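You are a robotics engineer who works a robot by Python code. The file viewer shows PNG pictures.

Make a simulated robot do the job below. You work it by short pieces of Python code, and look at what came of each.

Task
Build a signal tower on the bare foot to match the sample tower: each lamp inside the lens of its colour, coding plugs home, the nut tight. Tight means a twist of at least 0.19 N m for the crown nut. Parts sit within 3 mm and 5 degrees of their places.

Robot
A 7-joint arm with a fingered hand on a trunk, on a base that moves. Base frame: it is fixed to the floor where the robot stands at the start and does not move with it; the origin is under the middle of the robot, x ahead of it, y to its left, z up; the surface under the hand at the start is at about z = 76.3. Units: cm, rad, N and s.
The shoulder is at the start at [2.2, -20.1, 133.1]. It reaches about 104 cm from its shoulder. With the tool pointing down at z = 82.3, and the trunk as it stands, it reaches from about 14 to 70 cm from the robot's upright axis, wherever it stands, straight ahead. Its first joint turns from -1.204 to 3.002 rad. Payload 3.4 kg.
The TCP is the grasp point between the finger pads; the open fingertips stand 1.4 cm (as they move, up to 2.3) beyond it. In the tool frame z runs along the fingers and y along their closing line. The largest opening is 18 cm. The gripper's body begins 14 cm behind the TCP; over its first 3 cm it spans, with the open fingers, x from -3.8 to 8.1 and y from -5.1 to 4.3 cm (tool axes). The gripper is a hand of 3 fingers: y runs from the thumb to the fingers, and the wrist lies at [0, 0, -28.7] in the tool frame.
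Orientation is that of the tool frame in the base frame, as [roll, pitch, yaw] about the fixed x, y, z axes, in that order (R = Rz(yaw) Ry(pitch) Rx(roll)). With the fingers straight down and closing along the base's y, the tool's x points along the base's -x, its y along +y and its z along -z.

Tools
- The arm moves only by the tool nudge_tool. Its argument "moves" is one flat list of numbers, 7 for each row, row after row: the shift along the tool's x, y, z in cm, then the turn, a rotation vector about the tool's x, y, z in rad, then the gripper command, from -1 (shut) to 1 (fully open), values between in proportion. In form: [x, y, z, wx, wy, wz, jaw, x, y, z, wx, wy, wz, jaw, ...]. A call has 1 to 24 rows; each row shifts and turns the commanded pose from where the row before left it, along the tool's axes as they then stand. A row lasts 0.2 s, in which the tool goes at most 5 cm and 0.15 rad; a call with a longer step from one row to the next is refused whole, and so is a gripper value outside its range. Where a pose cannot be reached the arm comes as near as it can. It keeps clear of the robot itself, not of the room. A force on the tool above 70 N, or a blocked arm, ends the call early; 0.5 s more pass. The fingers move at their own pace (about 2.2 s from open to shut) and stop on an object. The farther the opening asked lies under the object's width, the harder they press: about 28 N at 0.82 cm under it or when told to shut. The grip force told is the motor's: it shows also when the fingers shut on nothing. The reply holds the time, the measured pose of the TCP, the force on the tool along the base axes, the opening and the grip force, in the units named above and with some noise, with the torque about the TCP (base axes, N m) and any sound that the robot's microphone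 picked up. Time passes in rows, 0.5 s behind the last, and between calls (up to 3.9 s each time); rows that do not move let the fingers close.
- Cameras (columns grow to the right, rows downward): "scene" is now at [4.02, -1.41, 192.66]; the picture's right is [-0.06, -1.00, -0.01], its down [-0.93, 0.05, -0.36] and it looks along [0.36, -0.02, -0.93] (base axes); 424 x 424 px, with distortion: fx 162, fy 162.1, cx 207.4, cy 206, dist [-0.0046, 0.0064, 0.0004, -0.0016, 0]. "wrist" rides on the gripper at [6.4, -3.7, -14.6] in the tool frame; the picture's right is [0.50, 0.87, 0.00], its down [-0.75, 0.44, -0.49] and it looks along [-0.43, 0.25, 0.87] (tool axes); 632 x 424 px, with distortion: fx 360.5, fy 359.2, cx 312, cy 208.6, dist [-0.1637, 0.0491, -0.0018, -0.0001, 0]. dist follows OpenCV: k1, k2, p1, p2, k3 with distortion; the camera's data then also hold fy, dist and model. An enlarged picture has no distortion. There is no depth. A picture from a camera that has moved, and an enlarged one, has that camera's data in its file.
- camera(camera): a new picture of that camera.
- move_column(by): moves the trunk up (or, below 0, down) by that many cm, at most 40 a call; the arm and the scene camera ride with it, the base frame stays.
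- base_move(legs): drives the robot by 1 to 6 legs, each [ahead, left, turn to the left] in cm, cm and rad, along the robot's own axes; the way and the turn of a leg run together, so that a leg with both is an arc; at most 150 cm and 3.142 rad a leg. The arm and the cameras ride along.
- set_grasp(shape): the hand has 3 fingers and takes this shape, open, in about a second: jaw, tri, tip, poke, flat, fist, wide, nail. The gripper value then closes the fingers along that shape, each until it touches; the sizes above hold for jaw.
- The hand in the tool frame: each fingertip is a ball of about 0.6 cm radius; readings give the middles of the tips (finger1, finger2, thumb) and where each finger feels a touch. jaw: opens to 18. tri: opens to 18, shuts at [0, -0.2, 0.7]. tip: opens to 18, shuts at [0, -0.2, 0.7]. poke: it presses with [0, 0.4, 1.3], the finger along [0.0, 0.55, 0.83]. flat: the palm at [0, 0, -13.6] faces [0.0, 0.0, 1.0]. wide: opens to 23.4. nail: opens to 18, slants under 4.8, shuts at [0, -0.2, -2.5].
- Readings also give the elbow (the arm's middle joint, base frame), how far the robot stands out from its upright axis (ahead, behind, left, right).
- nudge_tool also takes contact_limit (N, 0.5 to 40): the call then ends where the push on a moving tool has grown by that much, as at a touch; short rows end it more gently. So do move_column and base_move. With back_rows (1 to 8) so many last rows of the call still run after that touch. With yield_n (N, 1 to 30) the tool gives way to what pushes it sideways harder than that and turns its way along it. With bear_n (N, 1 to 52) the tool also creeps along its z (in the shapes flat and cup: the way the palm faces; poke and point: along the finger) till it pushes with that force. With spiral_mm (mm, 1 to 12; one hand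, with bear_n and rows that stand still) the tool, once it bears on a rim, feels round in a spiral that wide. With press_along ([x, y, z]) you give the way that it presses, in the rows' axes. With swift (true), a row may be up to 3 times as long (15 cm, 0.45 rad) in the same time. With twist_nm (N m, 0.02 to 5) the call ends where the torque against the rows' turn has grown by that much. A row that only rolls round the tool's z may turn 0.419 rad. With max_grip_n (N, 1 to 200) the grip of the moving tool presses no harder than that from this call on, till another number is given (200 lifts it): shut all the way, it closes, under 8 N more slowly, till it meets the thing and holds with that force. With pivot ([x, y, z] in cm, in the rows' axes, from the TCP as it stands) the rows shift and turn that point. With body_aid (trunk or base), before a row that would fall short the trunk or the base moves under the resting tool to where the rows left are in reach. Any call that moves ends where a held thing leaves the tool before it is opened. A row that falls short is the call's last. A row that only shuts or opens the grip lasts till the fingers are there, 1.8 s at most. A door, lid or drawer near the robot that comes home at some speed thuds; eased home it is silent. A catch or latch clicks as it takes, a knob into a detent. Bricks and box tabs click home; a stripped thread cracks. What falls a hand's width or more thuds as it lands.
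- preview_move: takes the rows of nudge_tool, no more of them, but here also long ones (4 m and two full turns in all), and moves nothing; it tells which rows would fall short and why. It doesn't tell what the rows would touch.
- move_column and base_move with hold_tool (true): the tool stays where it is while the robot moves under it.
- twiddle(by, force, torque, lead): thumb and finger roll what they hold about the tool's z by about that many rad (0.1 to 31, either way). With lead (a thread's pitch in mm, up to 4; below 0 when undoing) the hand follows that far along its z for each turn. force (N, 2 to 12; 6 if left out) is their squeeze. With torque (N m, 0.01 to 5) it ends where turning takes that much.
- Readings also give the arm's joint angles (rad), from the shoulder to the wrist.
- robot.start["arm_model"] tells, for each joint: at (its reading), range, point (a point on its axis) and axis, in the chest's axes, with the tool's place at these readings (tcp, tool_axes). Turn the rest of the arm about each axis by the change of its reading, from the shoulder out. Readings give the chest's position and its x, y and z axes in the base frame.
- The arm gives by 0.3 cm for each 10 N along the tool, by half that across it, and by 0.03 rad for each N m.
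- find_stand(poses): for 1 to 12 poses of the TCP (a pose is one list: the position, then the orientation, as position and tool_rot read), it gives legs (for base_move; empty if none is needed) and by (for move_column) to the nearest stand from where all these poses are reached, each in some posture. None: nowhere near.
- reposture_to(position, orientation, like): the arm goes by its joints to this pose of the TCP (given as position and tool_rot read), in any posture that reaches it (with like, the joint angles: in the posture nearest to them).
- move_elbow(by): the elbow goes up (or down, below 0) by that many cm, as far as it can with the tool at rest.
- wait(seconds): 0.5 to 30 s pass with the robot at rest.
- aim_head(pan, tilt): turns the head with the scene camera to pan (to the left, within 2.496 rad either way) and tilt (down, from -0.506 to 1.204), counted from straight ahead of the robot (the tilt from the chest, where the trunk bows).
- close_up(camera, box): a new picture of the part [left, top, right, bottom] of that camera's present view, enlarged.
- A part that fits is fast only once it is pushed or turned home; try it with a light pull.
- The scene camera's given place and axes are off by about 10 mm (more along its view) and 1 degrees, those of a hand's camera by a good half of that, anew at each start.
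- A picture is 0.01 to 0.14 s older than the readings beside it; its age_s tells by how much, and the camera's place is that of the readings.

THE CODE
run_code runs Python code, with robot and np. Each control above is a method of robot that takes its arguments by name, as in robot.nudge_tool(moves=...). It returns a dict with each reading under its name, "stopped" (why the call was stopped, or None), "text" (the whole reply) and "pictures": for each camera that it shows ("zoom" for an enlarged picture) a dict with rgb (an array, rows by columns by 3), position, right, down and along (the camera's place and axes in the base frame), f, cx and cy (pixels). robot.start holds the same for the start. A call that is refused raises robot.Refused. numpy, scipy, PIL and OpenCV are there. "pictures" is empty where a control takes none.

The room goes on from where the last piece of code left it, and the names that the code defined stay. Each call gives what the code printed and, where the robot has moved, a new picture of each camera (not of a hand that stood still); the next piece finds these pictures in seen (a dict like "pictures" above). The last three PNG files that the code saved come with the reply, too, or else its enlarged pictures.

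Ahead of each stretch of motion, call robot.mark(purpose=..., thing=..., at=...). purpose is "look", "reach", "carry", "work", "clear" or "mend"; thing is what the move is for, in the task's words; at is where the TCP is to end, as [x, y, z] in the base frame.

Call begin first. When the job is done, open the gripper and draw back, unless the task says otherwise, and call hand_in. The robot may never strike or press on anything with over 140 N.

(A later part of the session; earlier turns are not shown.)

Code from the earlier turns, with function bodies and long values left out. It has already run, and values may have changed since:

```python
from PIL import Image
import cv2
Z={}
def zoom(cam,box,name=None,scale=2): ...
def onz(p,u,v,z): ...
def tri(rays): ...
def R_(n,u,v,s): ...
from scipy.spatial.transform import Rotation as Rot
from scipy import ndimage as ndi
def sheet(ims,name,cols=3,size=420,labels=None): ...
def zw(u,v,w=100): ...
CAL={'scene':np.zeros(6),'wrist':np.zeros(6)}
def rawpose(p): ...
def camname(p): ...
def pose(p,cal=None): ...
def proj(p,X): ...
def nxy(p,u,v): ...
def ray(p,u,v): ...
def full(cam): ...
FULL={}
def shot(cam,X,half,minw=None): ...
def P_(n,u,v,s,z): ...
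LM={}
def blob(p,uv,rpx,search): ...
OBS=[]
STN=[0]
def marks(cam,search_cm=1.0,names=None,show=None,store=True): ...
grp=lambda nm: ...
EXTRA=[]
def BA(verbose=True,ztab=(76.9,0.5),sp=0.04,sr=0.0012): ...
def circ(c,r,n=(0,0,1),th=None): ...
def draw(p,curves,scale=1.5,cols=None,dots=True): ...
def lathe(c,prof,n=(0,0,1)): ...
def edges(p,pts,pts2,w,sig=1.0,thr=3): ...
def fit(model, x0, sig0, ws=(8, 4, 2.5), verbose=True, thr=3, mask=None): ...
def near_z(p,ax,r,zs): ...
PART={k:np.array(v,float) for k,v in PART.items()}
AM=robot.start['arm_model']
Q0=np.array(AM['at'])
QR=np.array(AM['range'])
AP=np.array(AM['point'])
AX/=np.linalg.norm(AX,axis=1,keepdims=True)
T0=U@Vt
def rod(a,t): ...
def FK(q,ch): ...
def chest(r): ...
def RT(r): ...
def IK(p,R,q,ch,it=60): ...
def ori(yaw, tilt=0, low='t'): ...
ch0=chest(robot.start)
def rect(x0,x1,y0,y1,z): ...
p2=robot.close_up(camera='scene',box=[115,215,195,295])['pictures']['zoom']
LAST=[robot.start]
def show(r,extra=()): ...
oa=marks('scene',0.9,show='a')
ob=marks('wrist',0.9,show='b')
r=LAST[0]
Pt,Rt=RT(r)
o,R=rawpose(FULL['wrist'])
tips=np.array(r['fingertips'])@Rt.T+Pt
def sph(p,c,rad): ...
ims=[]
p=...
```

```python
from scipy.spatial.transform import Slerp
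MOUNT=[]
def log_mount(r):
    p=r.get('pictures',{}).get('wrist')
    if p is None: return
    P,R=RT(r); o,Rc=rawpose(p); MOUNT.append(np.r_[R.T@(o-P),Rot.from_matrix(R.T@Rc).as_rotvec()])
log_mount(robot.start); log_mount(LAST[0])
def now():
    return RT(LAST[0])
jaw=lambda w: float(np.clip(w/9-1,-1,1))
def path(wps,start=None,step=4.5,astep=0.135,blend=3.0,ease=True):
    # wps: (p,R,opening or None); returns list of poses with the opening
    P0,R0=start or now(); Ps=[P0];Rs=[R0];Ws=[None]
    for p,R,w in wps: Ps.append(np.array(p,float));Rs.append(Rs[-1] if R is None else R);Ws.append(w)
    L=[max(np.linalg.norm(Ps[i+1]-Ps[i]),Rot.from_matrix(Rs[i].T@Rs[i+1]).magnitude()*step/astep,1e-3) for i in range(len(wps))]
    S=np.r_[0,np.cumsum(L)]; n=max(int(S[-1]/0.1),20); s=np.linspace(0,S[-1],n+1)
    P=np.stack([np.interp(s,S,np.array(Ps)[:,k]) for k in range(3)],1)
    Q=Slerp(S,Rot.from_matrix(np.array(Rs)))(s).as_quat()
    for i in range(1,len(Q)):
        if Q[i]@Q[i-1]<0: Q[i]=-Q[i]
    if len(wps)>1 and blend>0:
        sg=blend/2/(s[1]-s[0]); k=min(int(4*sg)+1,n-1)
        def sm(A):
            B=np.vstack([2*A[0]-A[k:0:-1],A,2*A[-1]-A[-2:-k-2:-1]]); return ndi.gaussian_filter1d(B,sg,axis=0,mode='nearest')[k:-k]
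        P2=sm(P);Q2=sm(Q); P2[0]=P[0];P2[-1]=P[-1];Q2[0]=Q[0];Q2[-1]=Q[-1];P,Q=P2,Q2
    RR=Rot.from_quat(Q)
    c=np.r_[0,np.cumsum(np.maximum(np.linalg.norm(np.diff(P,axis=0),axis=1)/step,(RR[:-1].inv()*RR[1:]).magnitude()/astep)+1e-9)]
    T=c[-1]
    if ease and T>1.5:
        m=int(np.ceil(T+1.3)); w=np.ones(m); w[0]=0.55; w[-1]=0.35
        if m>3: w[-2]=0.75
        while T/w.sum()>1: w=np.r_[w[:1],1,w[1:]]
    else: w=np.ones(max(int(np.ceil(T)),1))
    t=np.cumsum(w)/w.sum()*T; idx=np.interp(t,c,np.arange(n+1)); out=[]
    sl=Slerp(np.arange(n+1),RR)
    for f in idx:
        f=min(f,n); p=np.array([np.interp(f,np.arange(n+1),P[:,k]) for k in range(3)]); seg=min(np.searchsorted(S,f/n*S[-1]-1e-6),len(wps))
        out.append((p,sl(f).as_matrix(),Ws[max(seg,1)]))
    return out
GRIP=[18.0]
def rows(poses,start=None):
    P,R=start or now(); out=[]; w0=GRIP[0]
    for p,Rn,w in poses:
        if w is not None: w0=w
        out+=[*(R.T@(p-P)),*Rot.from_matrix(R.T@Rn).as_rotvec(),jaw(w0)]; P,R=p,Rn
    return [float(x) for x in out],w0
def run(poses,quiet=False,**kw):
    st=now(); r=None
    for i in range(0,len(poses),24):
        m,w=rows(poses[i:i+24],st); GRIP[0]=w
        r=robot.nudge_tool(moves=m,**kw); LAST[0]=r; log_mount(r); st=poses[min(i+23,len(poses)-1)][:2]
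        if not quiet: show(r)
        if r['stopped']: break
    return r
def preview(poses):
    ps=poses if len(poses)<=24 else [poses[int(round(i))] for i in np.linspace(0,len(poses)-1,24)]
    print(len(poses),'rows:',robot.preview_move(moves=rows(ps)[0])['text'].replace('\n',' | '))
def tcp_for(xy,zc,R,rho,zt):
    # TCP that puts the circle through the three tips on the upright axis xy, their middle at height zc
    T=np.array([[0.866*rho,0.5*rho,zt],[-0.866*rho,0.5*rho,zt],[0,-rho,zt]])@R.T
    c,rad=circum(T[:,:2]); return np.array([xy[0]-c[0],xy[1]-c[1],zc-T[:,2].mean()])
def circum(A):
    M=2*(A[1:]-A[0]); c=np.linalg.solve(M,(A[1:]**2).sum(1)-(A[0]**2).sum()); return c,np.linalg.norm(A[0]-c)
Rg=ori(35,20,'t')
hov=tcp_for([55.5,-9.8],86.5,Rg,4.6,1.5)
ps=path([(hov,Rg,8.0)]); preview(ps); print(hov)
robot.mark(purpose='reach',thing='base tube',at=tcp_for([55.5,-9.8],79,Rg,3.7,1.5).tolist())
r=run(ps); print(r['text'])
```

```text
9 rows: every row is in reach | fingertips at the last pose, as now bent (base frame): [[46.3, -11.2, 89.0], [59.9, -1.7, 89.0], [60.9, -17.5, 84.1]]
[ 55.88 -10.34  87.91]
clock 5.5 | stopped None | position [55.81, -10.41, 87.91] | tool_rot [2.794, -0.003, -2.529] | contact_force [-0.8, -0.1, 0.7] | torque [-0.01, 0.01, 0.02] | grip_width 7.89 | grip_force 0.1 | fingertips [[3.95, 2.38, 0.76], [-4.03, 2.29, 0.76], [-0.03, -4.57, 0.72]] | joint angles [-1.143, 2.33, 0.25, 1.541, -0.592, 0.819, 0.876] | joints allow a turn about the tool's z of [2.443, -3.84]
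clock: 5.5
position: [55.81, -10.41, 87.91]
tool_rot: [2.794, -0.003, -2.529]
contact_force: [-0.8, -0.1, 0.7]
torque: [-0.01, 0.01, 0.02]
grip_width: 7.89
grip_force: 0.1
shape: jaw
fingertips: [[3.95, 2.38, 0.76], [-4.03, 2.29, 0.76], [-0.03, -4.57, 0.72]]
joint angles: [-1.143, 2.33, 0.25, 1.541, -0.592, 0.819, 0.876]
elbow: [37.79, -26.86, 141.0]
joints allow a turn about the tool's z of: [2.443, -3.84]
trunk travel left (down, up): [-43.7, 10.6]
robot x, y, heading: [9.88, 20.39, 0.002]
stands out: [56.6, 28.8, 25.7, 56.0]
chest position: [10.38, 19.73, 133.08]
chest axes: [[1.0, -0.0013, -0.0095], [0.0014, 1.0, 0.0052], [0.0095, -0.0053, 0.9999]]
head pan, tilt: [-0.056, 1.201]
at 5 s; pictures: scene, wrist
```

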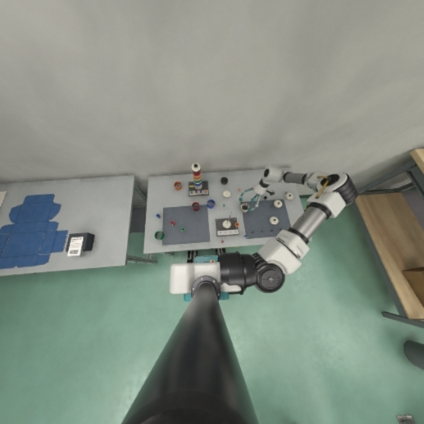

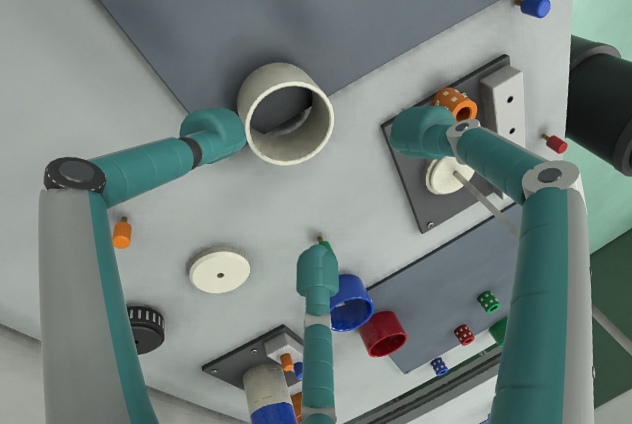

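```python
def station(search=0.6,show_=True,scene=True,tol=None):
    STN[0]+=1
    oa=marks('scene',search,store=False) if scene else []
    ob=marks('wrist',search,show='b' if show_ else None,store=False)
    keep=[]
    for oo in (oa,ob):
        if not oo: continue
        E=np.array([o['err'] for o in oo]); med=np.median(E,0)
        g=[o for o in oo if np.linalg.norm(o['err']-med)<(tol or 0.25)]
        print(oo[0]['cam'],'n',len(g),'/',len(oo),'median err',med, [o['lm'] for o in g] if oo is ob else ''); keep+=g
    OBS.extend(keep)
station(0.9); BA()
print(np.array(MOUNT))
r=LAST[0]; Pt,Rt=RT(r); tips=np.array(r['fingertips'])@Rt.T+Pt
ims=[]
for t in tips:
    p=shot('wrist',t-Rt[:,2]*1.0,2.6); ims.append(draw(p,[sph(p,t,0.6),t],1))
p=shot('scene',Pt-Rt[:,2]*6,12); ims.append(cv2.copyMakeBorder(draw(p,[sph(p,t,0.6) for t in tips],1)[:421],0,0,104,104,0))
p=shot('wrist',[55.5,-9.8,79],4); ims.append(draw(p,lathe([55.5,-9.8,76.1],[(2.95,0),(2.95,4.0)]),1))
sheet(ims,'a',3,632)
```

```text
scene n 17 / 17 median err [-0.03  0.03] 
wrist n 5 / 9 median err [ 0.38 -0.13] ['LM1', 'F1', 'F4', 'S2', 'S4']
rms px 0.42 max 3.29 F1 2
scene rot deg [-0.22 -0.67 -1.18] shift [ 0.79 -0.45  0.2 ] sd [0.14 0.11 0.16] [0.24 0.4  0.37]
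wrist rot deg [-0.05 -0.24 -0.15] shift [-0.45  0.29 -0.33] sd [0.08 0.13 0.14] [0.16 0.36 0.26]
z [76.42 76.63 78.37] [0.35 0.35 0.35] H1 [37.46  9.4  78.37] [0.22 0.15]
(0, 'scene') [ 0.2  0.  -0.2] [0.004, 0.002, 0.001]
(0, 'wrist') [-0.3  0.5 -0.5] [-0.007, 0.003, -0.003]
(1, 'scene') [-0.2 -0.1  0.1] [0.0, -0.003, -0.005]
(1, 'wrist') [1.5 0.7 0.2] [0.007, -0.019, 0.005]
(2, 'scene') [-0.1  0.  -0. ] [-0.004, 0.001, 0.005]
(2, 'wrist') [-1.1 -1.4  0.3] [-0.003, 0.017, -0.004]
[[  6.55  -3.82 -14.58  -0.47  -0.27   1.02]]
at 5 s; pictures: b.png, a.png
```

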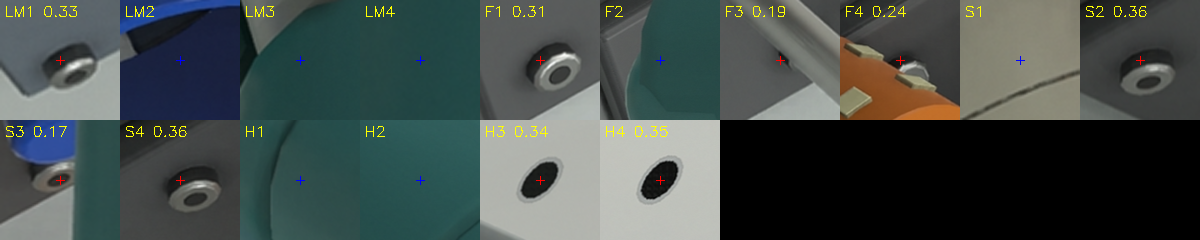

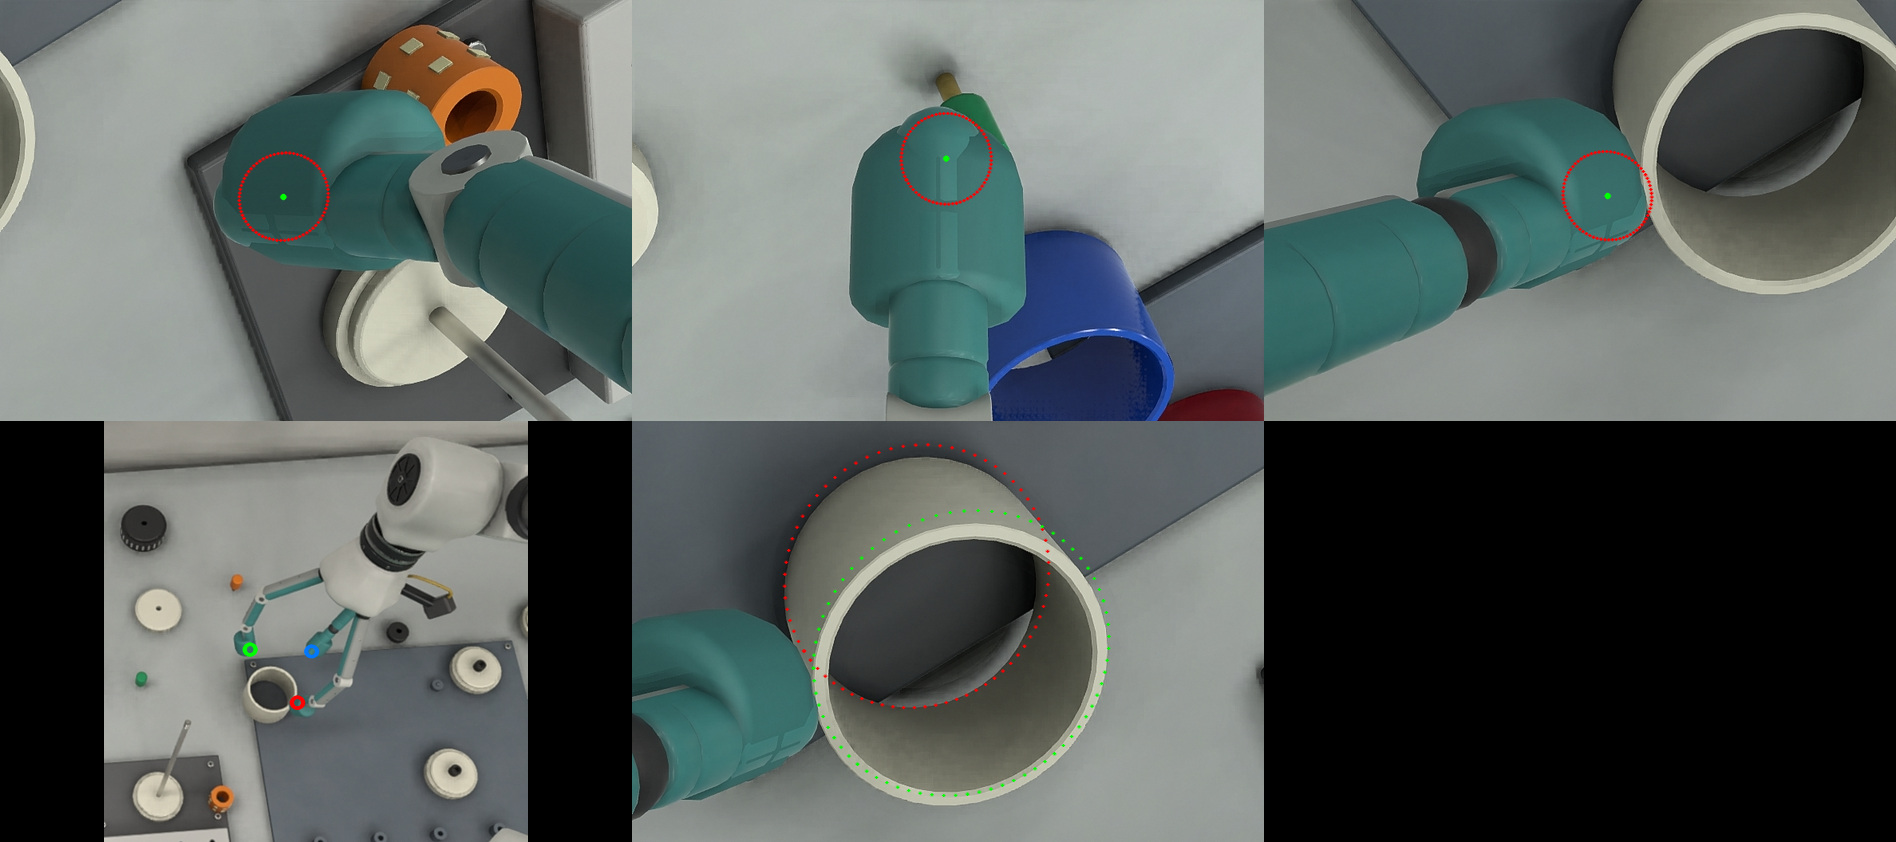

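```python
def rectify(p,X,half,res=0.015):
    n=int(half/res); g=np.arange(-n,n+1)*res; xx,yy=np.meshgrid(g,g)
    W=np.c_[X[0]+xx.ravel(),X[1]+yy.ravel(),np.full(xx.size,X[2])]
    uv=proj(p,W).astype(np.float32)
    return cv2.remap(p['rgb'],uv[:,0].reshape(xx.shape),uv[:,1].reshape(xx.shape),cv2.INTER_CUBIC,borderMode=cv2.BORDER_REPLICATE),n,res
def find_lm(p,X,hole,search):
    im,n,res=rectify(p,X,search+0.65); g=im.astype(np.float32).mean(2)
    k=int(0.5/res); yy,xx=np.mgrid[-k:k+1,-k:k+1]; rr=np.hypot(xx,yy)*res
    o,_=pose(p); blur=max(0.02,1.2*np.linalg.norm(X-o)/p['f']*(0.9 if p['cam']=='scene' else 0.5))/res
    T=(rr>0.31)*1. if hole else np.where(rr<0.19,0.15,np.where(rr<0.39,1,0.2))
    T=ndi.gaussian_filter(T.astype(np.float32),blur)
    M=cv2.matchTemplate(g,T,cv2.TM_CCOEFF_NORMED); j,i=np.unravel_index(M.argmax(),M.shape); sc=M.max()
    c=np.array([i+k,j+k],float); ok=sc>(0.85 if hole else 0.6); r0=0.31 if hole else 0.19; rad=0
    if ok:
        th=np.arange(48)*np.pi/24; rs=np.linspace(0,(r0+0.13)/res,40)
        for it in range(3):
            prof=ndi.map_coordinates(g,[c[1]+np.outer(np.sin(th),rs),c[0]+np.outer(np.cos(th),rs)],order=1,mode='nearest')
            lo=np.median(prof[:,:8]); pts=[]
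            for t,pr in zip(th,prof):
                hi=pr.max()
                if hi-lo<10: continue
                m=(lo+hi)/2; q=np.argmax(pr>m)
                if q==0: continue
                r_=rs[q-1]+(m-pr[q-1])/(pr[q]-pr[q-1])*(rs[1]-rs[0]); pts.append(c+r_*np.array([np.cos(t),np.sin(t)]))
            if len(pts)<42: ok=False;break
            e=cv2.fitEllipse(np.array(pts,np.float32)); c=np.array(e[0]); rad=np.mean(e[1])/2*res
            if max(e[1])/min(e[1])>1.35: ok=False;break
    Xf=X+np.r_[(c-n)*res,0]
    t=cv2.resize(cv2.getRectSubPix(im,(80,80),(float(c[0]),float(c[1]))),(120,120)); cv2.drawMarker(t,(60,60),(255,0,0) if ok else (0,0,255),cv2.MARKER_CROSS,8,1)
    return (Xf if ok else None),t,sc,rad
def marks(cam,search_cm=1.0,names=None,show=None,store=True):
    full(cam); ims=[];lab=[];out=[]
    for nm in (names or LM):
        X=LM[nm]; p=shot(cam,X,search_cm+1)
        if p is None: continue
        Xf,t,sc,rad=find_lm(p,X,nm[0]=='H',search_cm)
        if Xf is not None:
            o,R=pose(p); s=p['f']/((X-o)@R)[2]; c=proj(p,Xf)
            out.append(dict(cam=cam,st=STN[0],raw=rawpose(p),xy=nxy(p,*c),lm=nm,f=p['f'],err=(c-proj(p,X))/s))
        ims.append(t); lab.append('%s %.2f %.2f'%(nm,sc,rad))
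    if show and ims: sheet(ims,show,10,120,lab)
    if store: OBS.extend(out)
    if cam=='wrist':
        P,R=RT(LAST[0]); o,Rc=rawpose(FULL['wrist']); MOUNT.append(np.r_[R.T@(o-P),Rot.from_matrix(R.T@Rc).as_rotvec()])
    return out
OBS[:]=[o for o in OBS if o['st']<2]; STN[0]=1
BA(False); station(0.9); BA(); print(np.round(MOUNT,4).tolist())
```

```text
scene n 17 / 17 median err [-0.03  0.03] 
wrist n 2 / 2 median err [0.54 0.08] ['H3', 'H4']
rms px 0.12 max 0.38 S3 0
scene rot deg [-0.06 -0.57 -1.03] shift [ 0.84  0.29 -0.08] sd [0.15 0.12 0.18] [0.26 0.42 0.4 ]
wrist rot deg [-0.08 -0.44 -0.04] shift [-0.08 -0.19 -0.89] sd [0.1  0.15 0.17] [0.18 0.35 0.27]
z [76.77 76.96 78.7 ] [0.35 0.35 0.34] H1 [36.93  9.2  78.7 ] [0.25 0.15]
(0, 'scene') [-0.  -0.3 -0. ] [-0.002, 0.003, -0.003]
(0, 'wrist') [-0.7  0.4 -0. ] [0.005, 0.018, -0.011]
(1, 'scene') [-0.   0.   0.1] [0.004, -0.002, -0.007]
(1, 'wrist') [ 0.6 -0.4  0.1] [0.0, -0.015, 0.005]
(2, 'scene') [ 0.   0.2 -0.2] [-0.001, -0.0, 0.01]
(2, 'wrist') [ 0.1 -0.1 -0.1] [-0.006, -0.004, 0.002]
[[6.5485, -3.8172, -14.5796, -0.4663, -0.2692, 1.0232], [6.5122, -3.661, -14.6433, -0.4663, -0.2695, 1.0232]]
at 5 s; pictures: b.png
```

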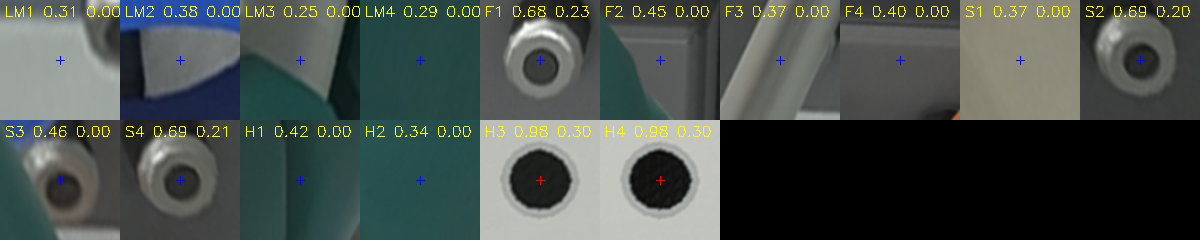

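```python
from scipy.optimize import minimize
def find_lm(p,X,hole,search):
    im,n,res=rectify(p,X,search+0.65); g=im.astype(np.float32).mean(2)
    k=int(0.5/res); yy,xx=np.mgrid[-k:k+1,-k:k+1]; rr=np.hypot(xx,yy)*res
    o,_=pose(p); blur=max(0.02,1.2*np.linalg.norm(X-o)/p['f']*(0.9 if p['cam']=='scene' else 0.5))/res
    T=(rr>0.31)*1. if hole else np.where(rr<0.19,0.15,np.where(rr<0.39,1,0.2))
    T=ndi.gaussian_filter(T.astype(np.float32),blur)
    M=cv2.matchTemplate(g,T,cv2.TM_CCOEFF_NORMED); j,i=np.unravel_index(M.argmax(),M.shape); sc=M.max()
    c=np.array([i+k,j+k],float); ok=sc>(0.85 if hole else 0.6); rad=0
    if ok:
        th=np.arange(64)*np.pi/32; D=np.c_[np.cos(th),np.sin(th)]; lg=np.log(ndi.gaussian_filter(g,1.0)+10); dl=max(blur,1.5)
        def grad(x):
            a=x[:2]+D*(x[2]+dl); b=x[:2]+D*(x[2]-dl)
            return ndi.map_coordinates(lg,a.T[::-1],order=1)-ndi.map_coordinates(lg,b.T[::-1],order=1)
        f=lambda x:-np.mean(np.sign(grad(x))*np.sqrt(np.abs(grad(x))))
        r0=(0.3 if hole else 0.19)/res
        best=min((np.r_[c+[a,b],r0] for a in range(-6,7,2) for b in range(-6,7,2)),key=f)
        s=minimize(f,best,method='Nelder-Mead',options=dict(initial_simplex=best+np.vstack([np.zeros(3),np.eye(3)]),xatol=0.02,fatol=1e-5))
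        c=s.x[:2]; rad=s.x[2]*res; ok=np.percentile(grad(s.x),8)>0.02 and abs(rad-r0*res)<0.06
    Xf=X+np.r_[(c-n)*res,0]
    t=cv2.resize(cv2.getRectSubPix(im,(80,80),(float(c[0]),float(c[1]))),(120,120)); cv2.drawMarker(t,(60,60),(255,0,0) if ok else (0,0,255),cv2.MARKER_CROSS,8,1)
    return (Xf if ok else None),t,sc,rad
OBS[:]=[o for o in OBS if o['st']<2]; STN[0]=1
station(0.9); BA()
r=LAST[0]; Pt,Rt=RT(r); tips=np.array(r['fingertips'])@Rt.T+Pt
ims=[]
for t in tips:
    p=shot('wrist',t,1.2); p['rgb']=np.clip((p['rgb'].astype(float)-30)*1.5,0,255).astype(np.uint8); ims.append(draw(p,[sph(p,t,0.6),t],1))
sheet(ims,'a',3,632)
```

```text
scene n 12 / 12 median err [-0.03 -0.  ] 
wrist n 5 / 5 median err [0.01 0.02] ['F1', 'S2', 'S4', 'H3', 'H4']
rms px 0.12 max 0.38 S3 0
scene rot deg [-0.08 -0.56 -1.  ] shift [ 0.86  0.23 -0.05] sd [0.14 0.12 0.16] [0.26 0.4  0.37]
wrist rot deg [-0.08 -0.44  0.  ] shift [-0.11 -0.2  -0.87] sd [0.1  0.15 0.13] [0.17 0.35 0.26]
z [76.77 76.96 78.7 ] [0.35 0.35 0.34] H1 [36.96  9.19 78.7 ] [0.21 0.14]
(0, 'scene') [-0.1 -0.3 -0.1] [-0.003, 0.005, -0.003]
(0, 'wrist') [-0.8  0.4 -0.1] [0.009, 0.02, -0.011]
(1, 'scene') [0.  0.1 0.1] [0.004, -0.002, -0.007]
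(1, 'wrist') [ 0.5 -0.5 -0. ] [-0.003, -0.014, 0.003]
(2, 'scene') [ 0.   0.2 -0.1] [0.0, -0.002, 0.01]
(2, 'wrist') [ 0.2 -0.1  0.2] [-0.006, -0.007, 0.004]
at 5 s; pictures: b.png, a.png
```

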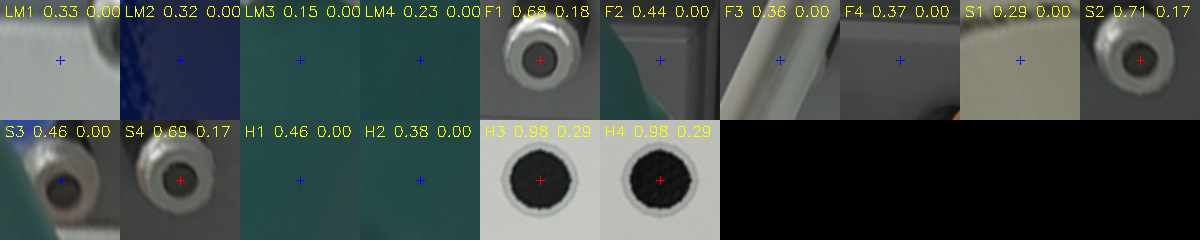

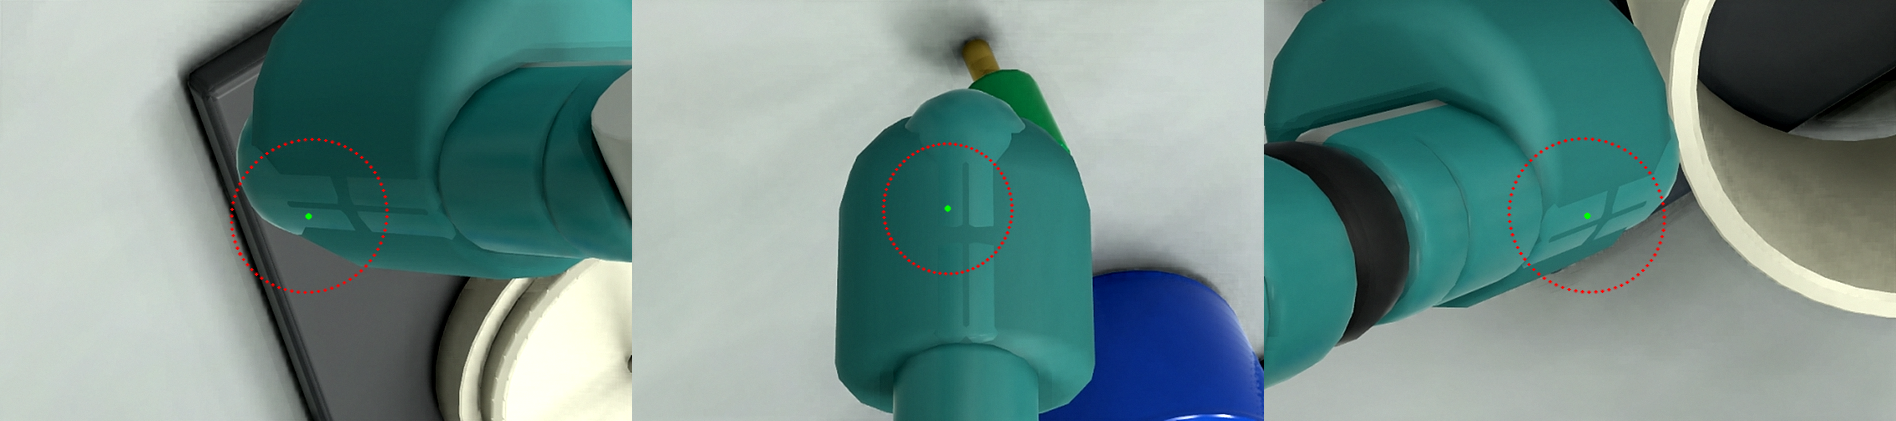

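```python
RM=Rot.from_rotvec([-0.4663,-0.26935,1.0232]).as_matrix(); TM=np.array([6.42,-3.71,-14.6])
def tcp_cam(p=None):
    o,Rc=rawpose(p or FULL['wrist']); R=Rc@RM.T; return o-R@TM,R
def now():
    full('wrist'); return tcp_cam()
Pt,Rt=now(); print(Pt,RT(r)[0])
TIPOBS=[]
ims=[]
for i,(uv0,arc) in enumerate([((315,157),(150,235)),((333,152),(215,325)),((336,140),(-12,45))]):
    t=tips[i]; p=shot('wrist',t,1.2)
    o,Rc=pose(p); d=np.linalg.norm(t-o)
    def ballpts(x,eps,p=p,d=d,o=o,Rc=Rc,arc=arc):
        _,dr=ray(p,x[0],x[1]); a=Rc[:,0]-dr*(Rc[:,0]@dr); a/=np.linalg.norm(a); b=np.cross(dr,a)
        th=np.radians(np.linspace(*arc,40))+eps
        return [(p,o+dr*d+0.6*(np.outer(np.cos(th),a)+np.outer(np.sin(th),b)))]
    x=fit(ballpts,uv0,[15,15],ws=(6,3,2))
    TIPOBS.append((np.array(r['fingertips'][i]),nxy(p,*x),d))
    ims.append(draw(p,[ballpts(x,0)[0][1]],1))
sheet(ims,'a',3,632)
def tipres(cs,cw):
    out=[]
    for t,xy,d in TIPOBS:
        Y=Rot.from_rotvec(cw[:3]).inv().apply(RM.T@(t-TM)-cw[3:]); out+=list((Y[:2]/Y[2]-xy)*Y[2]/0.04)
    return np.array(out)
EXTRA[:]=[tipres]
BA(); print(tipres(0,CAL['wrist'])*0.04)
```

```text
[ 55.72 -10.44  87.97] [ 55.81 -10.41  87.91]
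fit [314.075, 157.79] n 32 in 28 med 0.39
fit [333.238, 152.617] n 40 in 40 med 0.46
fit [338.06, 151.638] n 40 in 39 med 0.16
rms px 0.13 max 0.38 S3 0
scene rot deg [-0.07 -0.56 -1.01] shift [ 0.7  -0.15 -0.29] sd [0.14 0.11 0.13] [0.21 0.28 0.18]
wrist rot deg [-0.06 -0.43  0.  ] shift [-0.13  0.28 -1.08] sd [0.09 0.11 0.11] [0.04 0.04 0.09]
z [77.21 77.41 79.14] [0.11 0.1  0.09] H1 [37.22  9.31 79.14] [0.08 0.08]
(0, 'scene') [-0.  -0.4 -0.1] [-0.004, 0.004, -0.004]
(0, 'wrist') [-0.8  0.6 -0.2] [0.013, 0.021, -0.01]
(1, 'scene') [-0.   0.1  0.1] [0.004, -0.002, -0.006]
(1, 'wrist') [ 0.6 -0.4 -0. ] [-0.001, -0.017, 0.0]
(2, 'scene') [ 0.   0.2 -0.1] [0.0, -0.002, 0.01]
(2, 'wrist') [ 0.2 -0.3  0.1] [-0.013, -0.01, 0.004]
[ 0.03 -0.02 -0.06 -0.    0.02  0.03]
at 5 s; pictures: a.png
```

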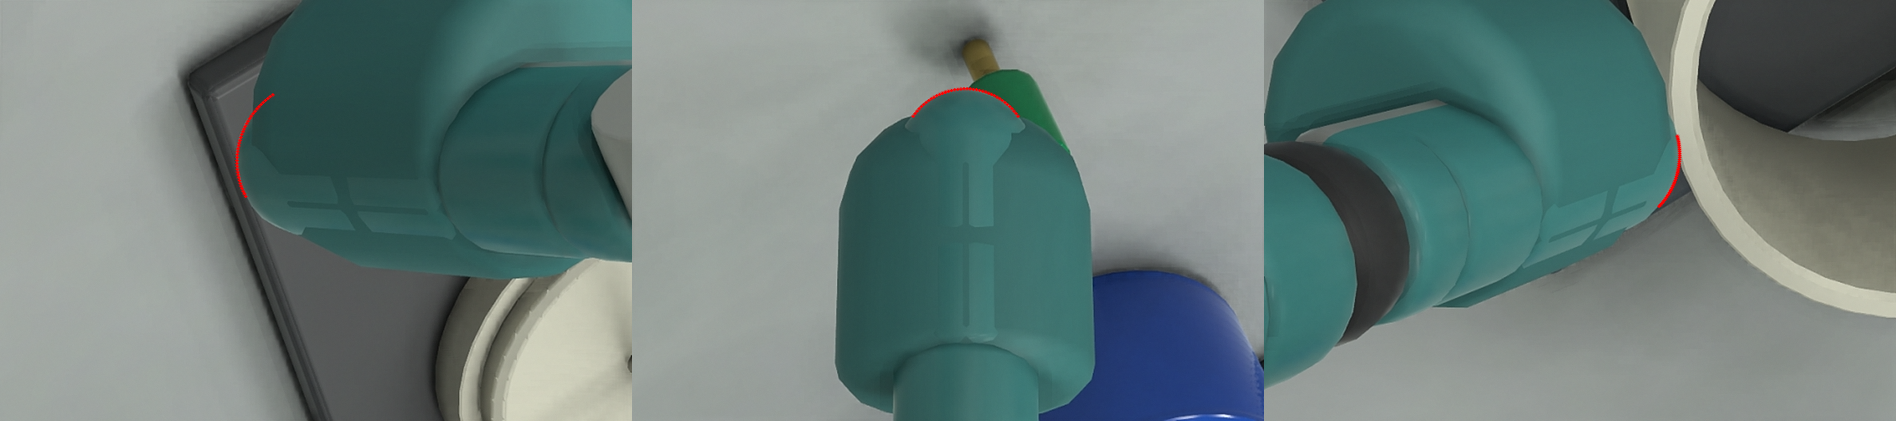

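```python
TH=np.linspace(0,2*np.pi,72,endpoint=False)
def nrm(a,b): n=np.array([a,b,1.]); return n/np.linalg.norm(n)
full('scene'); full('wrist')
pw=shot('wrist',[55.2,-10.1,80],4); psn=shot('scene',[55.2,-10.1,80],4)
def m(x,e): return [(p,circ(x[:3],rr,nrm(x[5],x[6]),TH+e)) for p in (pw,psn) for rr in x[3:5]]
x=fit(m,[55.2,-10.1,80.8,2.95,2.68,0,0],[.3,.3,.4,.1,.1,.02,.02],ws=(7,4,2))
TUBE=x
ims=[draw(pw,[a for p,a in m(x,0) if p is pw],1),cv2.copyMakeBorder(draw(psn,[a for p,a in m(x,0) if p is psn],1)[:421],0,0,104,104,0)]
# finger joints from the scene picture, in each finger's plane
p=shot('scene',Pt-Rt[:,2]*6,12); Z['hand']=p
Image.fromarray(draw(p,[t for t in (np.array(r['fingertips'])@Rt.T+Pt)]+[Pt-Rt[:,2]*13.6],2.5)).save('b.png')
sheet(ims,'a',2,632)
```

```text
fit [55.372, -10.138, 80.93, 2.925, 2.629, 0.002, 0.004] n 272 in 226 med 0.36
at 5 s; pictures: b.png, a.png
```

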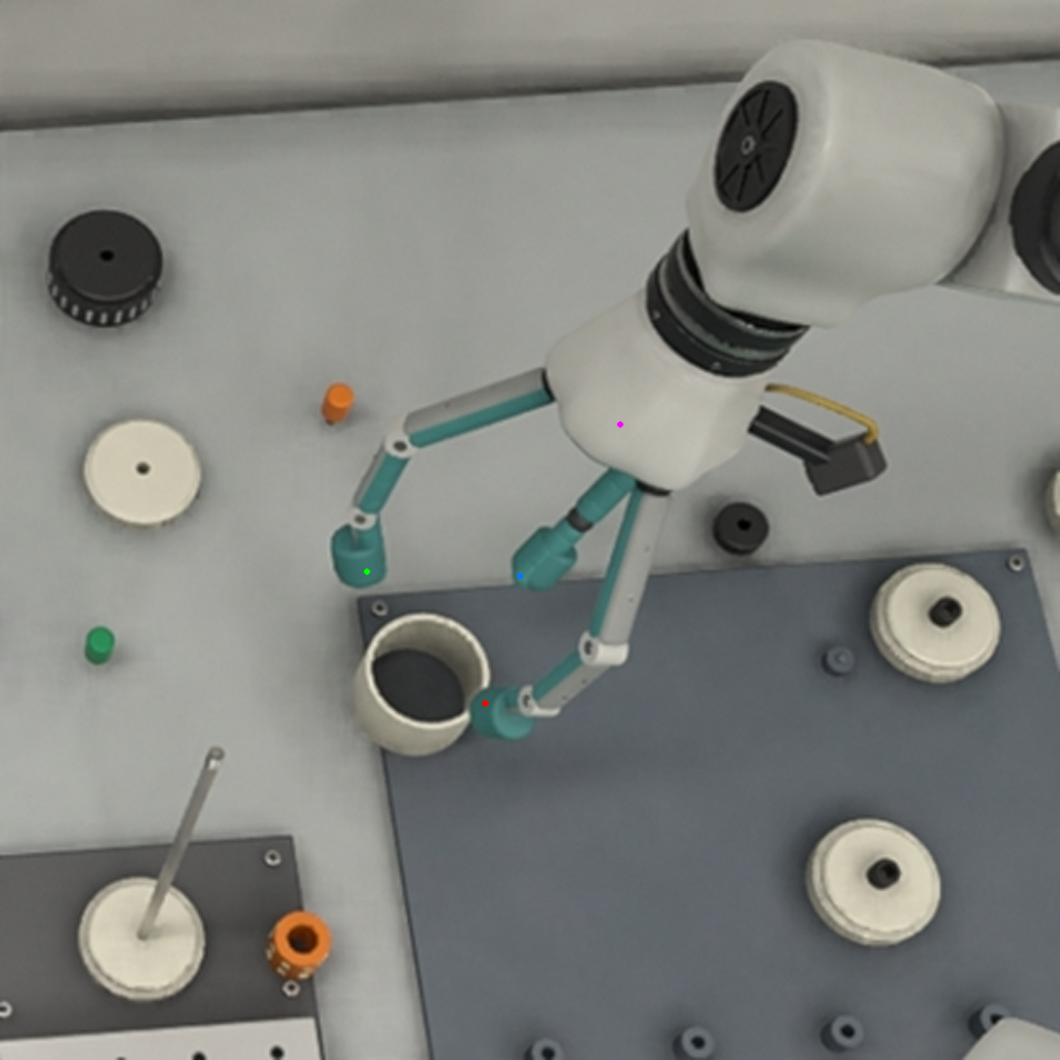

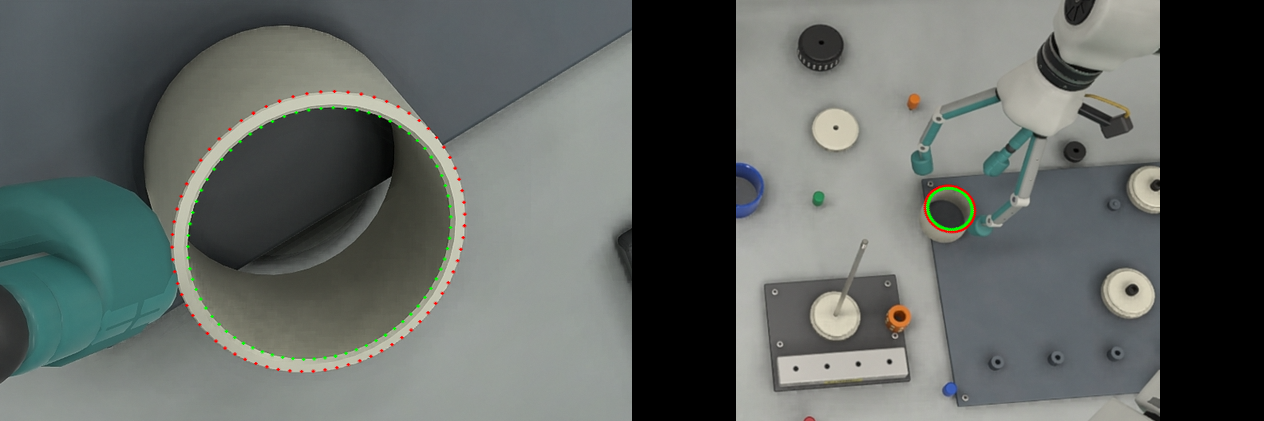

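```python
def inplane(p,u,v,az):
    o,d=ray(p,u,v); o=Rt.T@(o-Pt); d=Rt.T@d; e=np.array([np.cos(az),np.sin(az),0]); n=np.array([-e[1],e[0],0])
    X=o-d*(o@n)/(d@n); return np.array([X@e,X[2]])
for az,pts in ((150,[(550,383),(400,443),(362,518),(367,571)]),(30,[(652,490),(605,650),(537,703),(485,703)])):
    print([inplane(Z['hand'],(u+.5)/2.5-.5,(v+.5)/2.5-.5,np.radians(az)) for u,v in pts])
# bulb's outline from the wrist picture (side view of finger1)
p=shot('wrist',Pt+Rt@np.array([4.6,2.6,-0.8]),3.0); 
cur=[]
e=np.array([0.866,0.5,0])
for z in np.arange(-4,2.1,1): cur.append(np.array([Pt+Rt@(e*rr+[0,0,z]) for rr in np.arange(3,8.1,0.25)]))
for rr in np.arange(3,8.1,1): cur.append(np.array([Pt+Rt@(e*rr+[0,0,z]) for z in np.arange(-4,2.1,0.25)]))
Image.fromarray(draw(p,cur,2,cols=[(255,255,0)],dots=False)).save('a.png')
```

```text
[array([  3.36, -13.94]), array([ 6.9 , -7.32]), array([ 6.28, -2.22]), array([4.63, 0.7 ])]
[array([  3.58, -13.97]), array([ 7.36, -7.99]), array([ 6.67, -2.64]), array([4.55, 0.87])]
at 5 s; pictures: a.png
```

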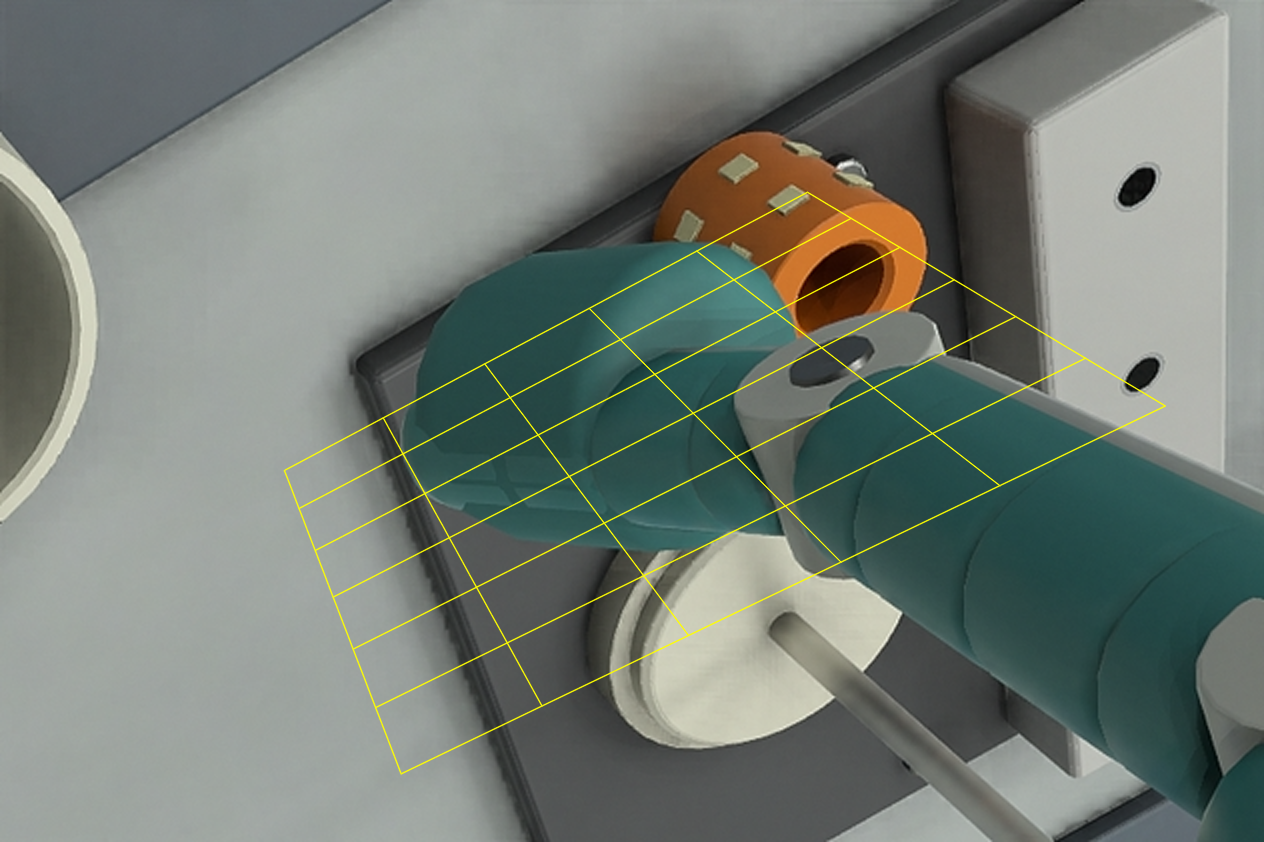

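```python
Rg=ori(35,20,'t')
g=tcp_for(TUBE[:2],79.75,Rg,3.65,0.75)
robot.mark(purpose='reach',thing='base tube',at=g.tolist())
ps=path([(g+[0,0,3.5],Rg,8.0),(g,Rg,8.0)],step=3)
ps.append((g,Rg,0.0))
r=run(ps,max_grip_n=10)
print(r['text']); print(g, now()[0])
```

```text
clock 6.5 | stopped None | position [55.61, -10.47, 84.44] | tool_rot [2.791, 0.002, -2.527] | contact_force [0.7, -0.6, -0.1] | torque [-0.01, 0.0, 0.02] | grip_width 7.89 | grip_force 0.1 | fingertips [[4.03, 2.24, 0.83], [-4.03, 2.29, 0.76], [-0.03, -4.57, 0.72]] | joint angles [-1.145, 2.564, -0.058, 1.604, -0.049, 0.635, 0.469] | out of reach, approached as far as the arm can row 2 (row 2: joint 1, 2 at its end (1 is at the shoulder); short by 0.9 cm and 0.0 rad) | joints allow a turn about the tool's z of [2.443, -3.491]
clock: 6.5
position: [55.61, -10.47, 84.44]
tool_rot: [2.791, 0.002, -2.527]
contact_force: [0.7, -0.6, -0.1]
torque: [-0.01, 0.0, 0.02]
grip_width: 7.89
grip_force: 0.1
shape: jaw
fingertips: [[4.03, 2.24, 0.83], [-4.03, 2.29, 0.76], [-0.03, -4.57, 0.72]]
joint angles: [-1.145, 2.564, -0.058, 1.604, -0.049, 0.635, 0.469]
elbow: [42.5, -21.02, 143.05]
out of reach, approached as far as the arm can: row 2 (row 2: joint 1, 2 at its end (1 is at the shoulder); short by 0.9 cm and 0.0 rad)
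joints allow a turn about the tool's z of: [2.443, -3.491]
trunk travel left (down, up): [-43.7, 10.6]
robot x, y, heading: [9.88, 20.39, 0.002]
stands out: [57.0, 28.7, 25.7, 50.5]
chest position: [10.45, 19.81, 132.81]
chest axes: [[1.0, -0.0015, -0.0098], [0.0015, 1.0, 0.0048], [0.0098, -0.0048, 0.9999]]
head pan, tilt: [-0.056, 1.201]
[ 55.58 -10.44  80.45] [ 55.6  -10.4   84.56]
at 6 s; pictures: scene, wrist
```

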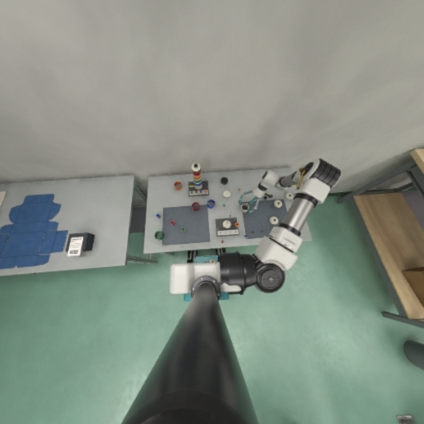

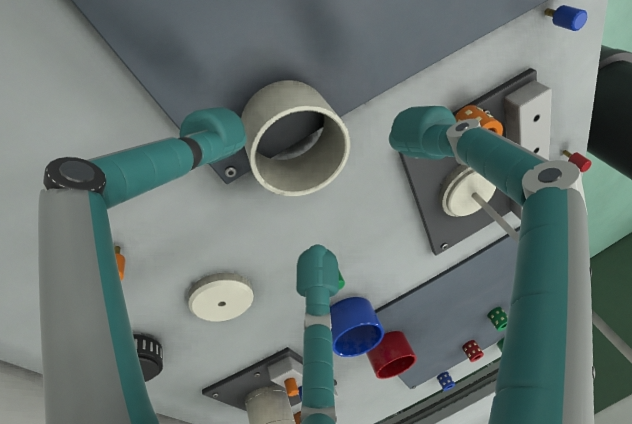

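```python
I0=(np.zeros(3),np.eye(3))
P,R,pts,axs=FK(np.zeros(7),I0); print(P,R,pts,axs,sep='\n')
r=LAST[0]; print(FK(r['joint angles'],chest(r))[0],now()[0])
print(robot.preview_move(moves=rows(path([(g,Rg,8.0)],step=3))[0])['text'])
```

```text
[   1.93  -26.56 -102.52]
[[ 0.    1.    0.  ]
 [ 1.   -0.   -0.01]
 [-0.01  0.   -1.  ]]
[[  1.78 -11.87   0.12]
 [  1.78 -19.36   0.17]
 [  1.8  -19.42 -11.37]
 [  5.05 -19.57 -38.3 ]
 [  1.85 -19.63 -49.68]
 [  1.89 -26.39 -73.8 ]
 [  1.9  -26.43 -79.3 ]]
[[ 0.   -1.    0.01]
 [-1.    0.   -0.  ]
 [ 0.   -0.01 -1.  ]
 [ 0.   -1.    0.01]
 [ 0.   -0.01 -1.  ]
 [-0.   -1.    0.01]
 [ 0.   -0.01 -1.  ]]
[ 55.45 -10.03  84.68] [ 55.6  -10.4   84.56]
would fall short: row 1, 2 (row 1: joint 1, 2 at its end (1 is at the shoulder); short by 1.9 cm and 0.0 rad; another posture of the arm reaches the last pose; with body_aid the robot looks for a place from which the rows are in reach)
fingertips at the last pose, as now bent (base frame): [[51.1, -10.7, 80.5], [57.6, -6.1, 80.5], [58.1, -13.7, 78.2]]
at 6 s; pictures: scene, wrist
```

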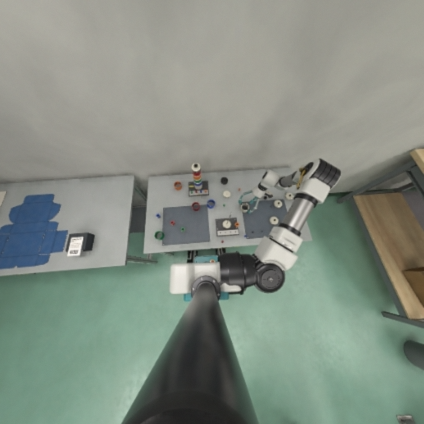

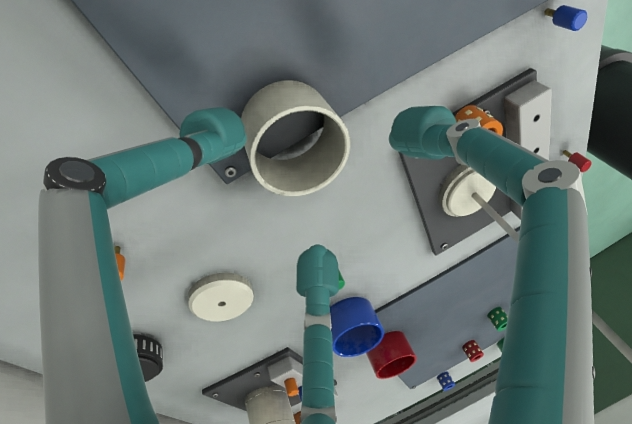

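```python
KK=np.array([[[0,-a[2],a[1]],[a[2],0,-a[0]],[-a[1],a[0],0]] for a in AX]); KK2=KK@KK; TCP0=np.array(AM['tcp'])
def FKb(q):
    N=len(q); R=np.tile(np.eye(3),(N,1,1)); t=np.zeros((N,3)); pts=np.empty((N,7,3)); axs=np.empty((N,7,3))
    for i in range(7):
        pts[:,i]=R@AP[i]+t; axs[:,i]=R@AX[i]; d=q[:,i]-Q0[i]
        Ri=np.eye(3)+np.sin(d)[:,None,None]*KK[i]+(1-np.cos(d))[:,None,None]*KK2[i]
        R=R@Ri; t=pts[:,i]-R@AP[i]
    return R@TCP0+t,R@T0,pts,axs
def IKb(p,R,q,it=45):
    q=q.copy()
    for k in range(it):
        P,RR,pts,axs=FKb(q); e=np.c_[(p-P)/30,Rot.from_matrix(R@RR.transpose(0,2,1)).as_rotvec()]
        J=np.concatenate([np.cross(axs,P[:,None]-pts)/30,axs],2).transpose(0,2,1)
        dq=(J.transpose(0,2,1)@np.linalg.solve(J@J.transpose(0,2,1)+2e-3*np.eye(6),e[...,None]))[...,0]
        dq*=np.minimum(1,0.5/(np.abs(dq).max(1)+1e-9))[:,None]; q+=dq
    q=(q-QR.mean(1)+np.pi)%(2*np.pi)-np.pi+QR.mean(1)
    return q,np.linalg.norm(e,axis=1)*30
def stand(bx,by,h,dz):
    Rz=Rot.from_euler('z',h,degrees=True).as_matrix(); return (np.array([bx,by,133.1+dz])+Rz@np.array([0.4,-0.65,0]),Rz@ch0[1])
def segd(A,B,C,D,n=12):
    # distance from segments AB (batch) to the segment CD
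    t=np.linspace(0,1,n)[None,:,None]; X=A[:,None]*(1-t)+B[:,None]*t; d=D-C
    s=np.clip(((X-C)@d)/(d@d),0,1); return np.linalg.norm(X-(C+s[...,None]*d),axis=2).min(1)
RODX=np.array([43.6,4.2]); SAX=np.array([75.6,24.1])
def armclear(pts):
    c=[]
    for xy,rad in ((RODX,3.0),(SAX,3.0)):
        C=np.r_[xy,76.];D=np.r_[xy,103.]
        c.append(np.minimum(segd(pts[:,1],pts[:,3],C,D),segd(pts[:,3],pts[:,5],C,D))-rad-7)
    return np.minimum(*c)
rng=np.random.default_rng(0)
def explore(ch,poses,N=60,wsign=1):
    M=len(poses); p=np.repeat([ch[1].T@(a-ch[0]) for a,b in poses],N,0); R=np.repeat([ch[1].T@b for a,b in poses],N,0)
    q=rng.uniform([0.2,0,-2.4,0.6,-2.5,0.3,-2],[2.6,1.4,2.4,2.2,2.5,1.8,2],(M*N,7)); q[:,5]*=wsign
    q,e=IKb(p,R,q); pts=FKb(q)[2]@ch[1].T+ch[0]
    mg=np.minimum(q-QR[:,0],QR[:,1]-q)[:,:6].min(1); cl=armclear(pts)
    ok=(e<0.1)&(q[:,1]<1.45)&(q[:,5]*wsign>0)
    return q.reshape(M,N,7),np.where(ok,mg,-9).reshape(M,N),cl.reshape(M,N),pts.reshape(M,N,7,3)
def lean(az,t): return ori(az+90,t,'t')
def keyposes(ch):
    sh=ch[0]+ch[1]@AP[1]; out={}
    for k in ['discA','discD','lampB','lensG','lensO','buzz','plugR','plugB']:
        v=PART[k]; az=np.degrees(np.arctan2(*(sh[:2]-v)[::-1])); out[k]=(np.r_[v,79.5],lean(az,{'discD':0,'buzz':5,'plugR':10,'plugB':10}.get(k,20)))
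    out['rodtop']=(np.r_[RODX,110],lean(-90,20)); out['rodbot']=(np.r_[RODX,81],lean(-55,20)); out['nut']=(np.r_[RODX,107],lean(-90,0))
    return out
import time; t=time.time()
for st in [(10,20,0,0),(10,20,20,0),(5,15,25,0),(5,15,25,-8),(5,20,30,-5),(0,15,35,-5),(3,12,40,-5)]:
    ch=stand(*st); kp=keyposes(ch); q,mg,cl,pts=explore(ch,list(kp.values()))
    print(st,(ch[0]+ch[1]@AP[1]).round(0),' '.join('%s %.2f'%(k,np.where(cl[i]>3,mg[i],-9).max()) for i,k in enumerate(kp)))
print(time.time()-t)
```

```text
(10, 20, 0, 0) [ 12.  -0. 133.] discA 0.94 discD 0.41 lampB 0.18 lensG 0.19 lensO 0.27 buzz 0.70 plugR 0.11 plugB 0.17 rodtop 0.28 rodbot -9.00 nut 0.27
(10, 20, 20, 0) [ 19.   2. 133.] discA 0.60 discD 0.29 lampB 0.55 lensG 0.50 lensO 0.01 buzz 0.89 plugR -0.01 plugB 0.06 rodtop 0.10 rodbot -9.00 nut 0.06
(5, 15, 25, 0) [ 15.  -2. 133.] discA 0.48 discD 0.30 lampB 0.51 lensG 0.52 lensO 0.22 buzz 0.87 plugR 0.08 plugB 0.09 rodtop 0.17 rodbot -9.00 nut 0.18
(5, 15, 25, -8) [ 15.  -2. 125.] discA 0.62 discD 0.22 lampB 0.55 lensG 0.53 lensO 0.03 buzz 0.82 plugR -0.09 plugB -0.07 rodtop 0.12 rodbot -9.00 nut 0.23
(5, 20, 30, -5) [ 17.   4. 128.] discA 0.51 discD 0.34 lampB 0.76 lensG 0.65 lensO 0.51 buzz 0.88 plugR -0.11 plugB -0.01 rodtop 0.19 rodbot -9.00 nut -0.10
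(0, 15, 35, -5) [ 13.  -0. 128.] discA 0.51 discD 0.29 lampB 0.75 lensG 0.71 lensO 0.77 buzz 0.85 plugR -0.01 plugB 0.04 rodtop 0.20 rodbot -9.00 nut -0.00
(3, 12, 40, -5) [ 18.  -2. 128.] discA 0.47 discD 0.20 lampB 0.78 lensG 0.72 lensO -9.00 buzz 0.90 plugR -0.07 plugB -0.06 rodtop -0.04 rodbot -9.00 nut -0.10
1.015260934829712
at 6 s; pictures: none, as the robot has not moved
```

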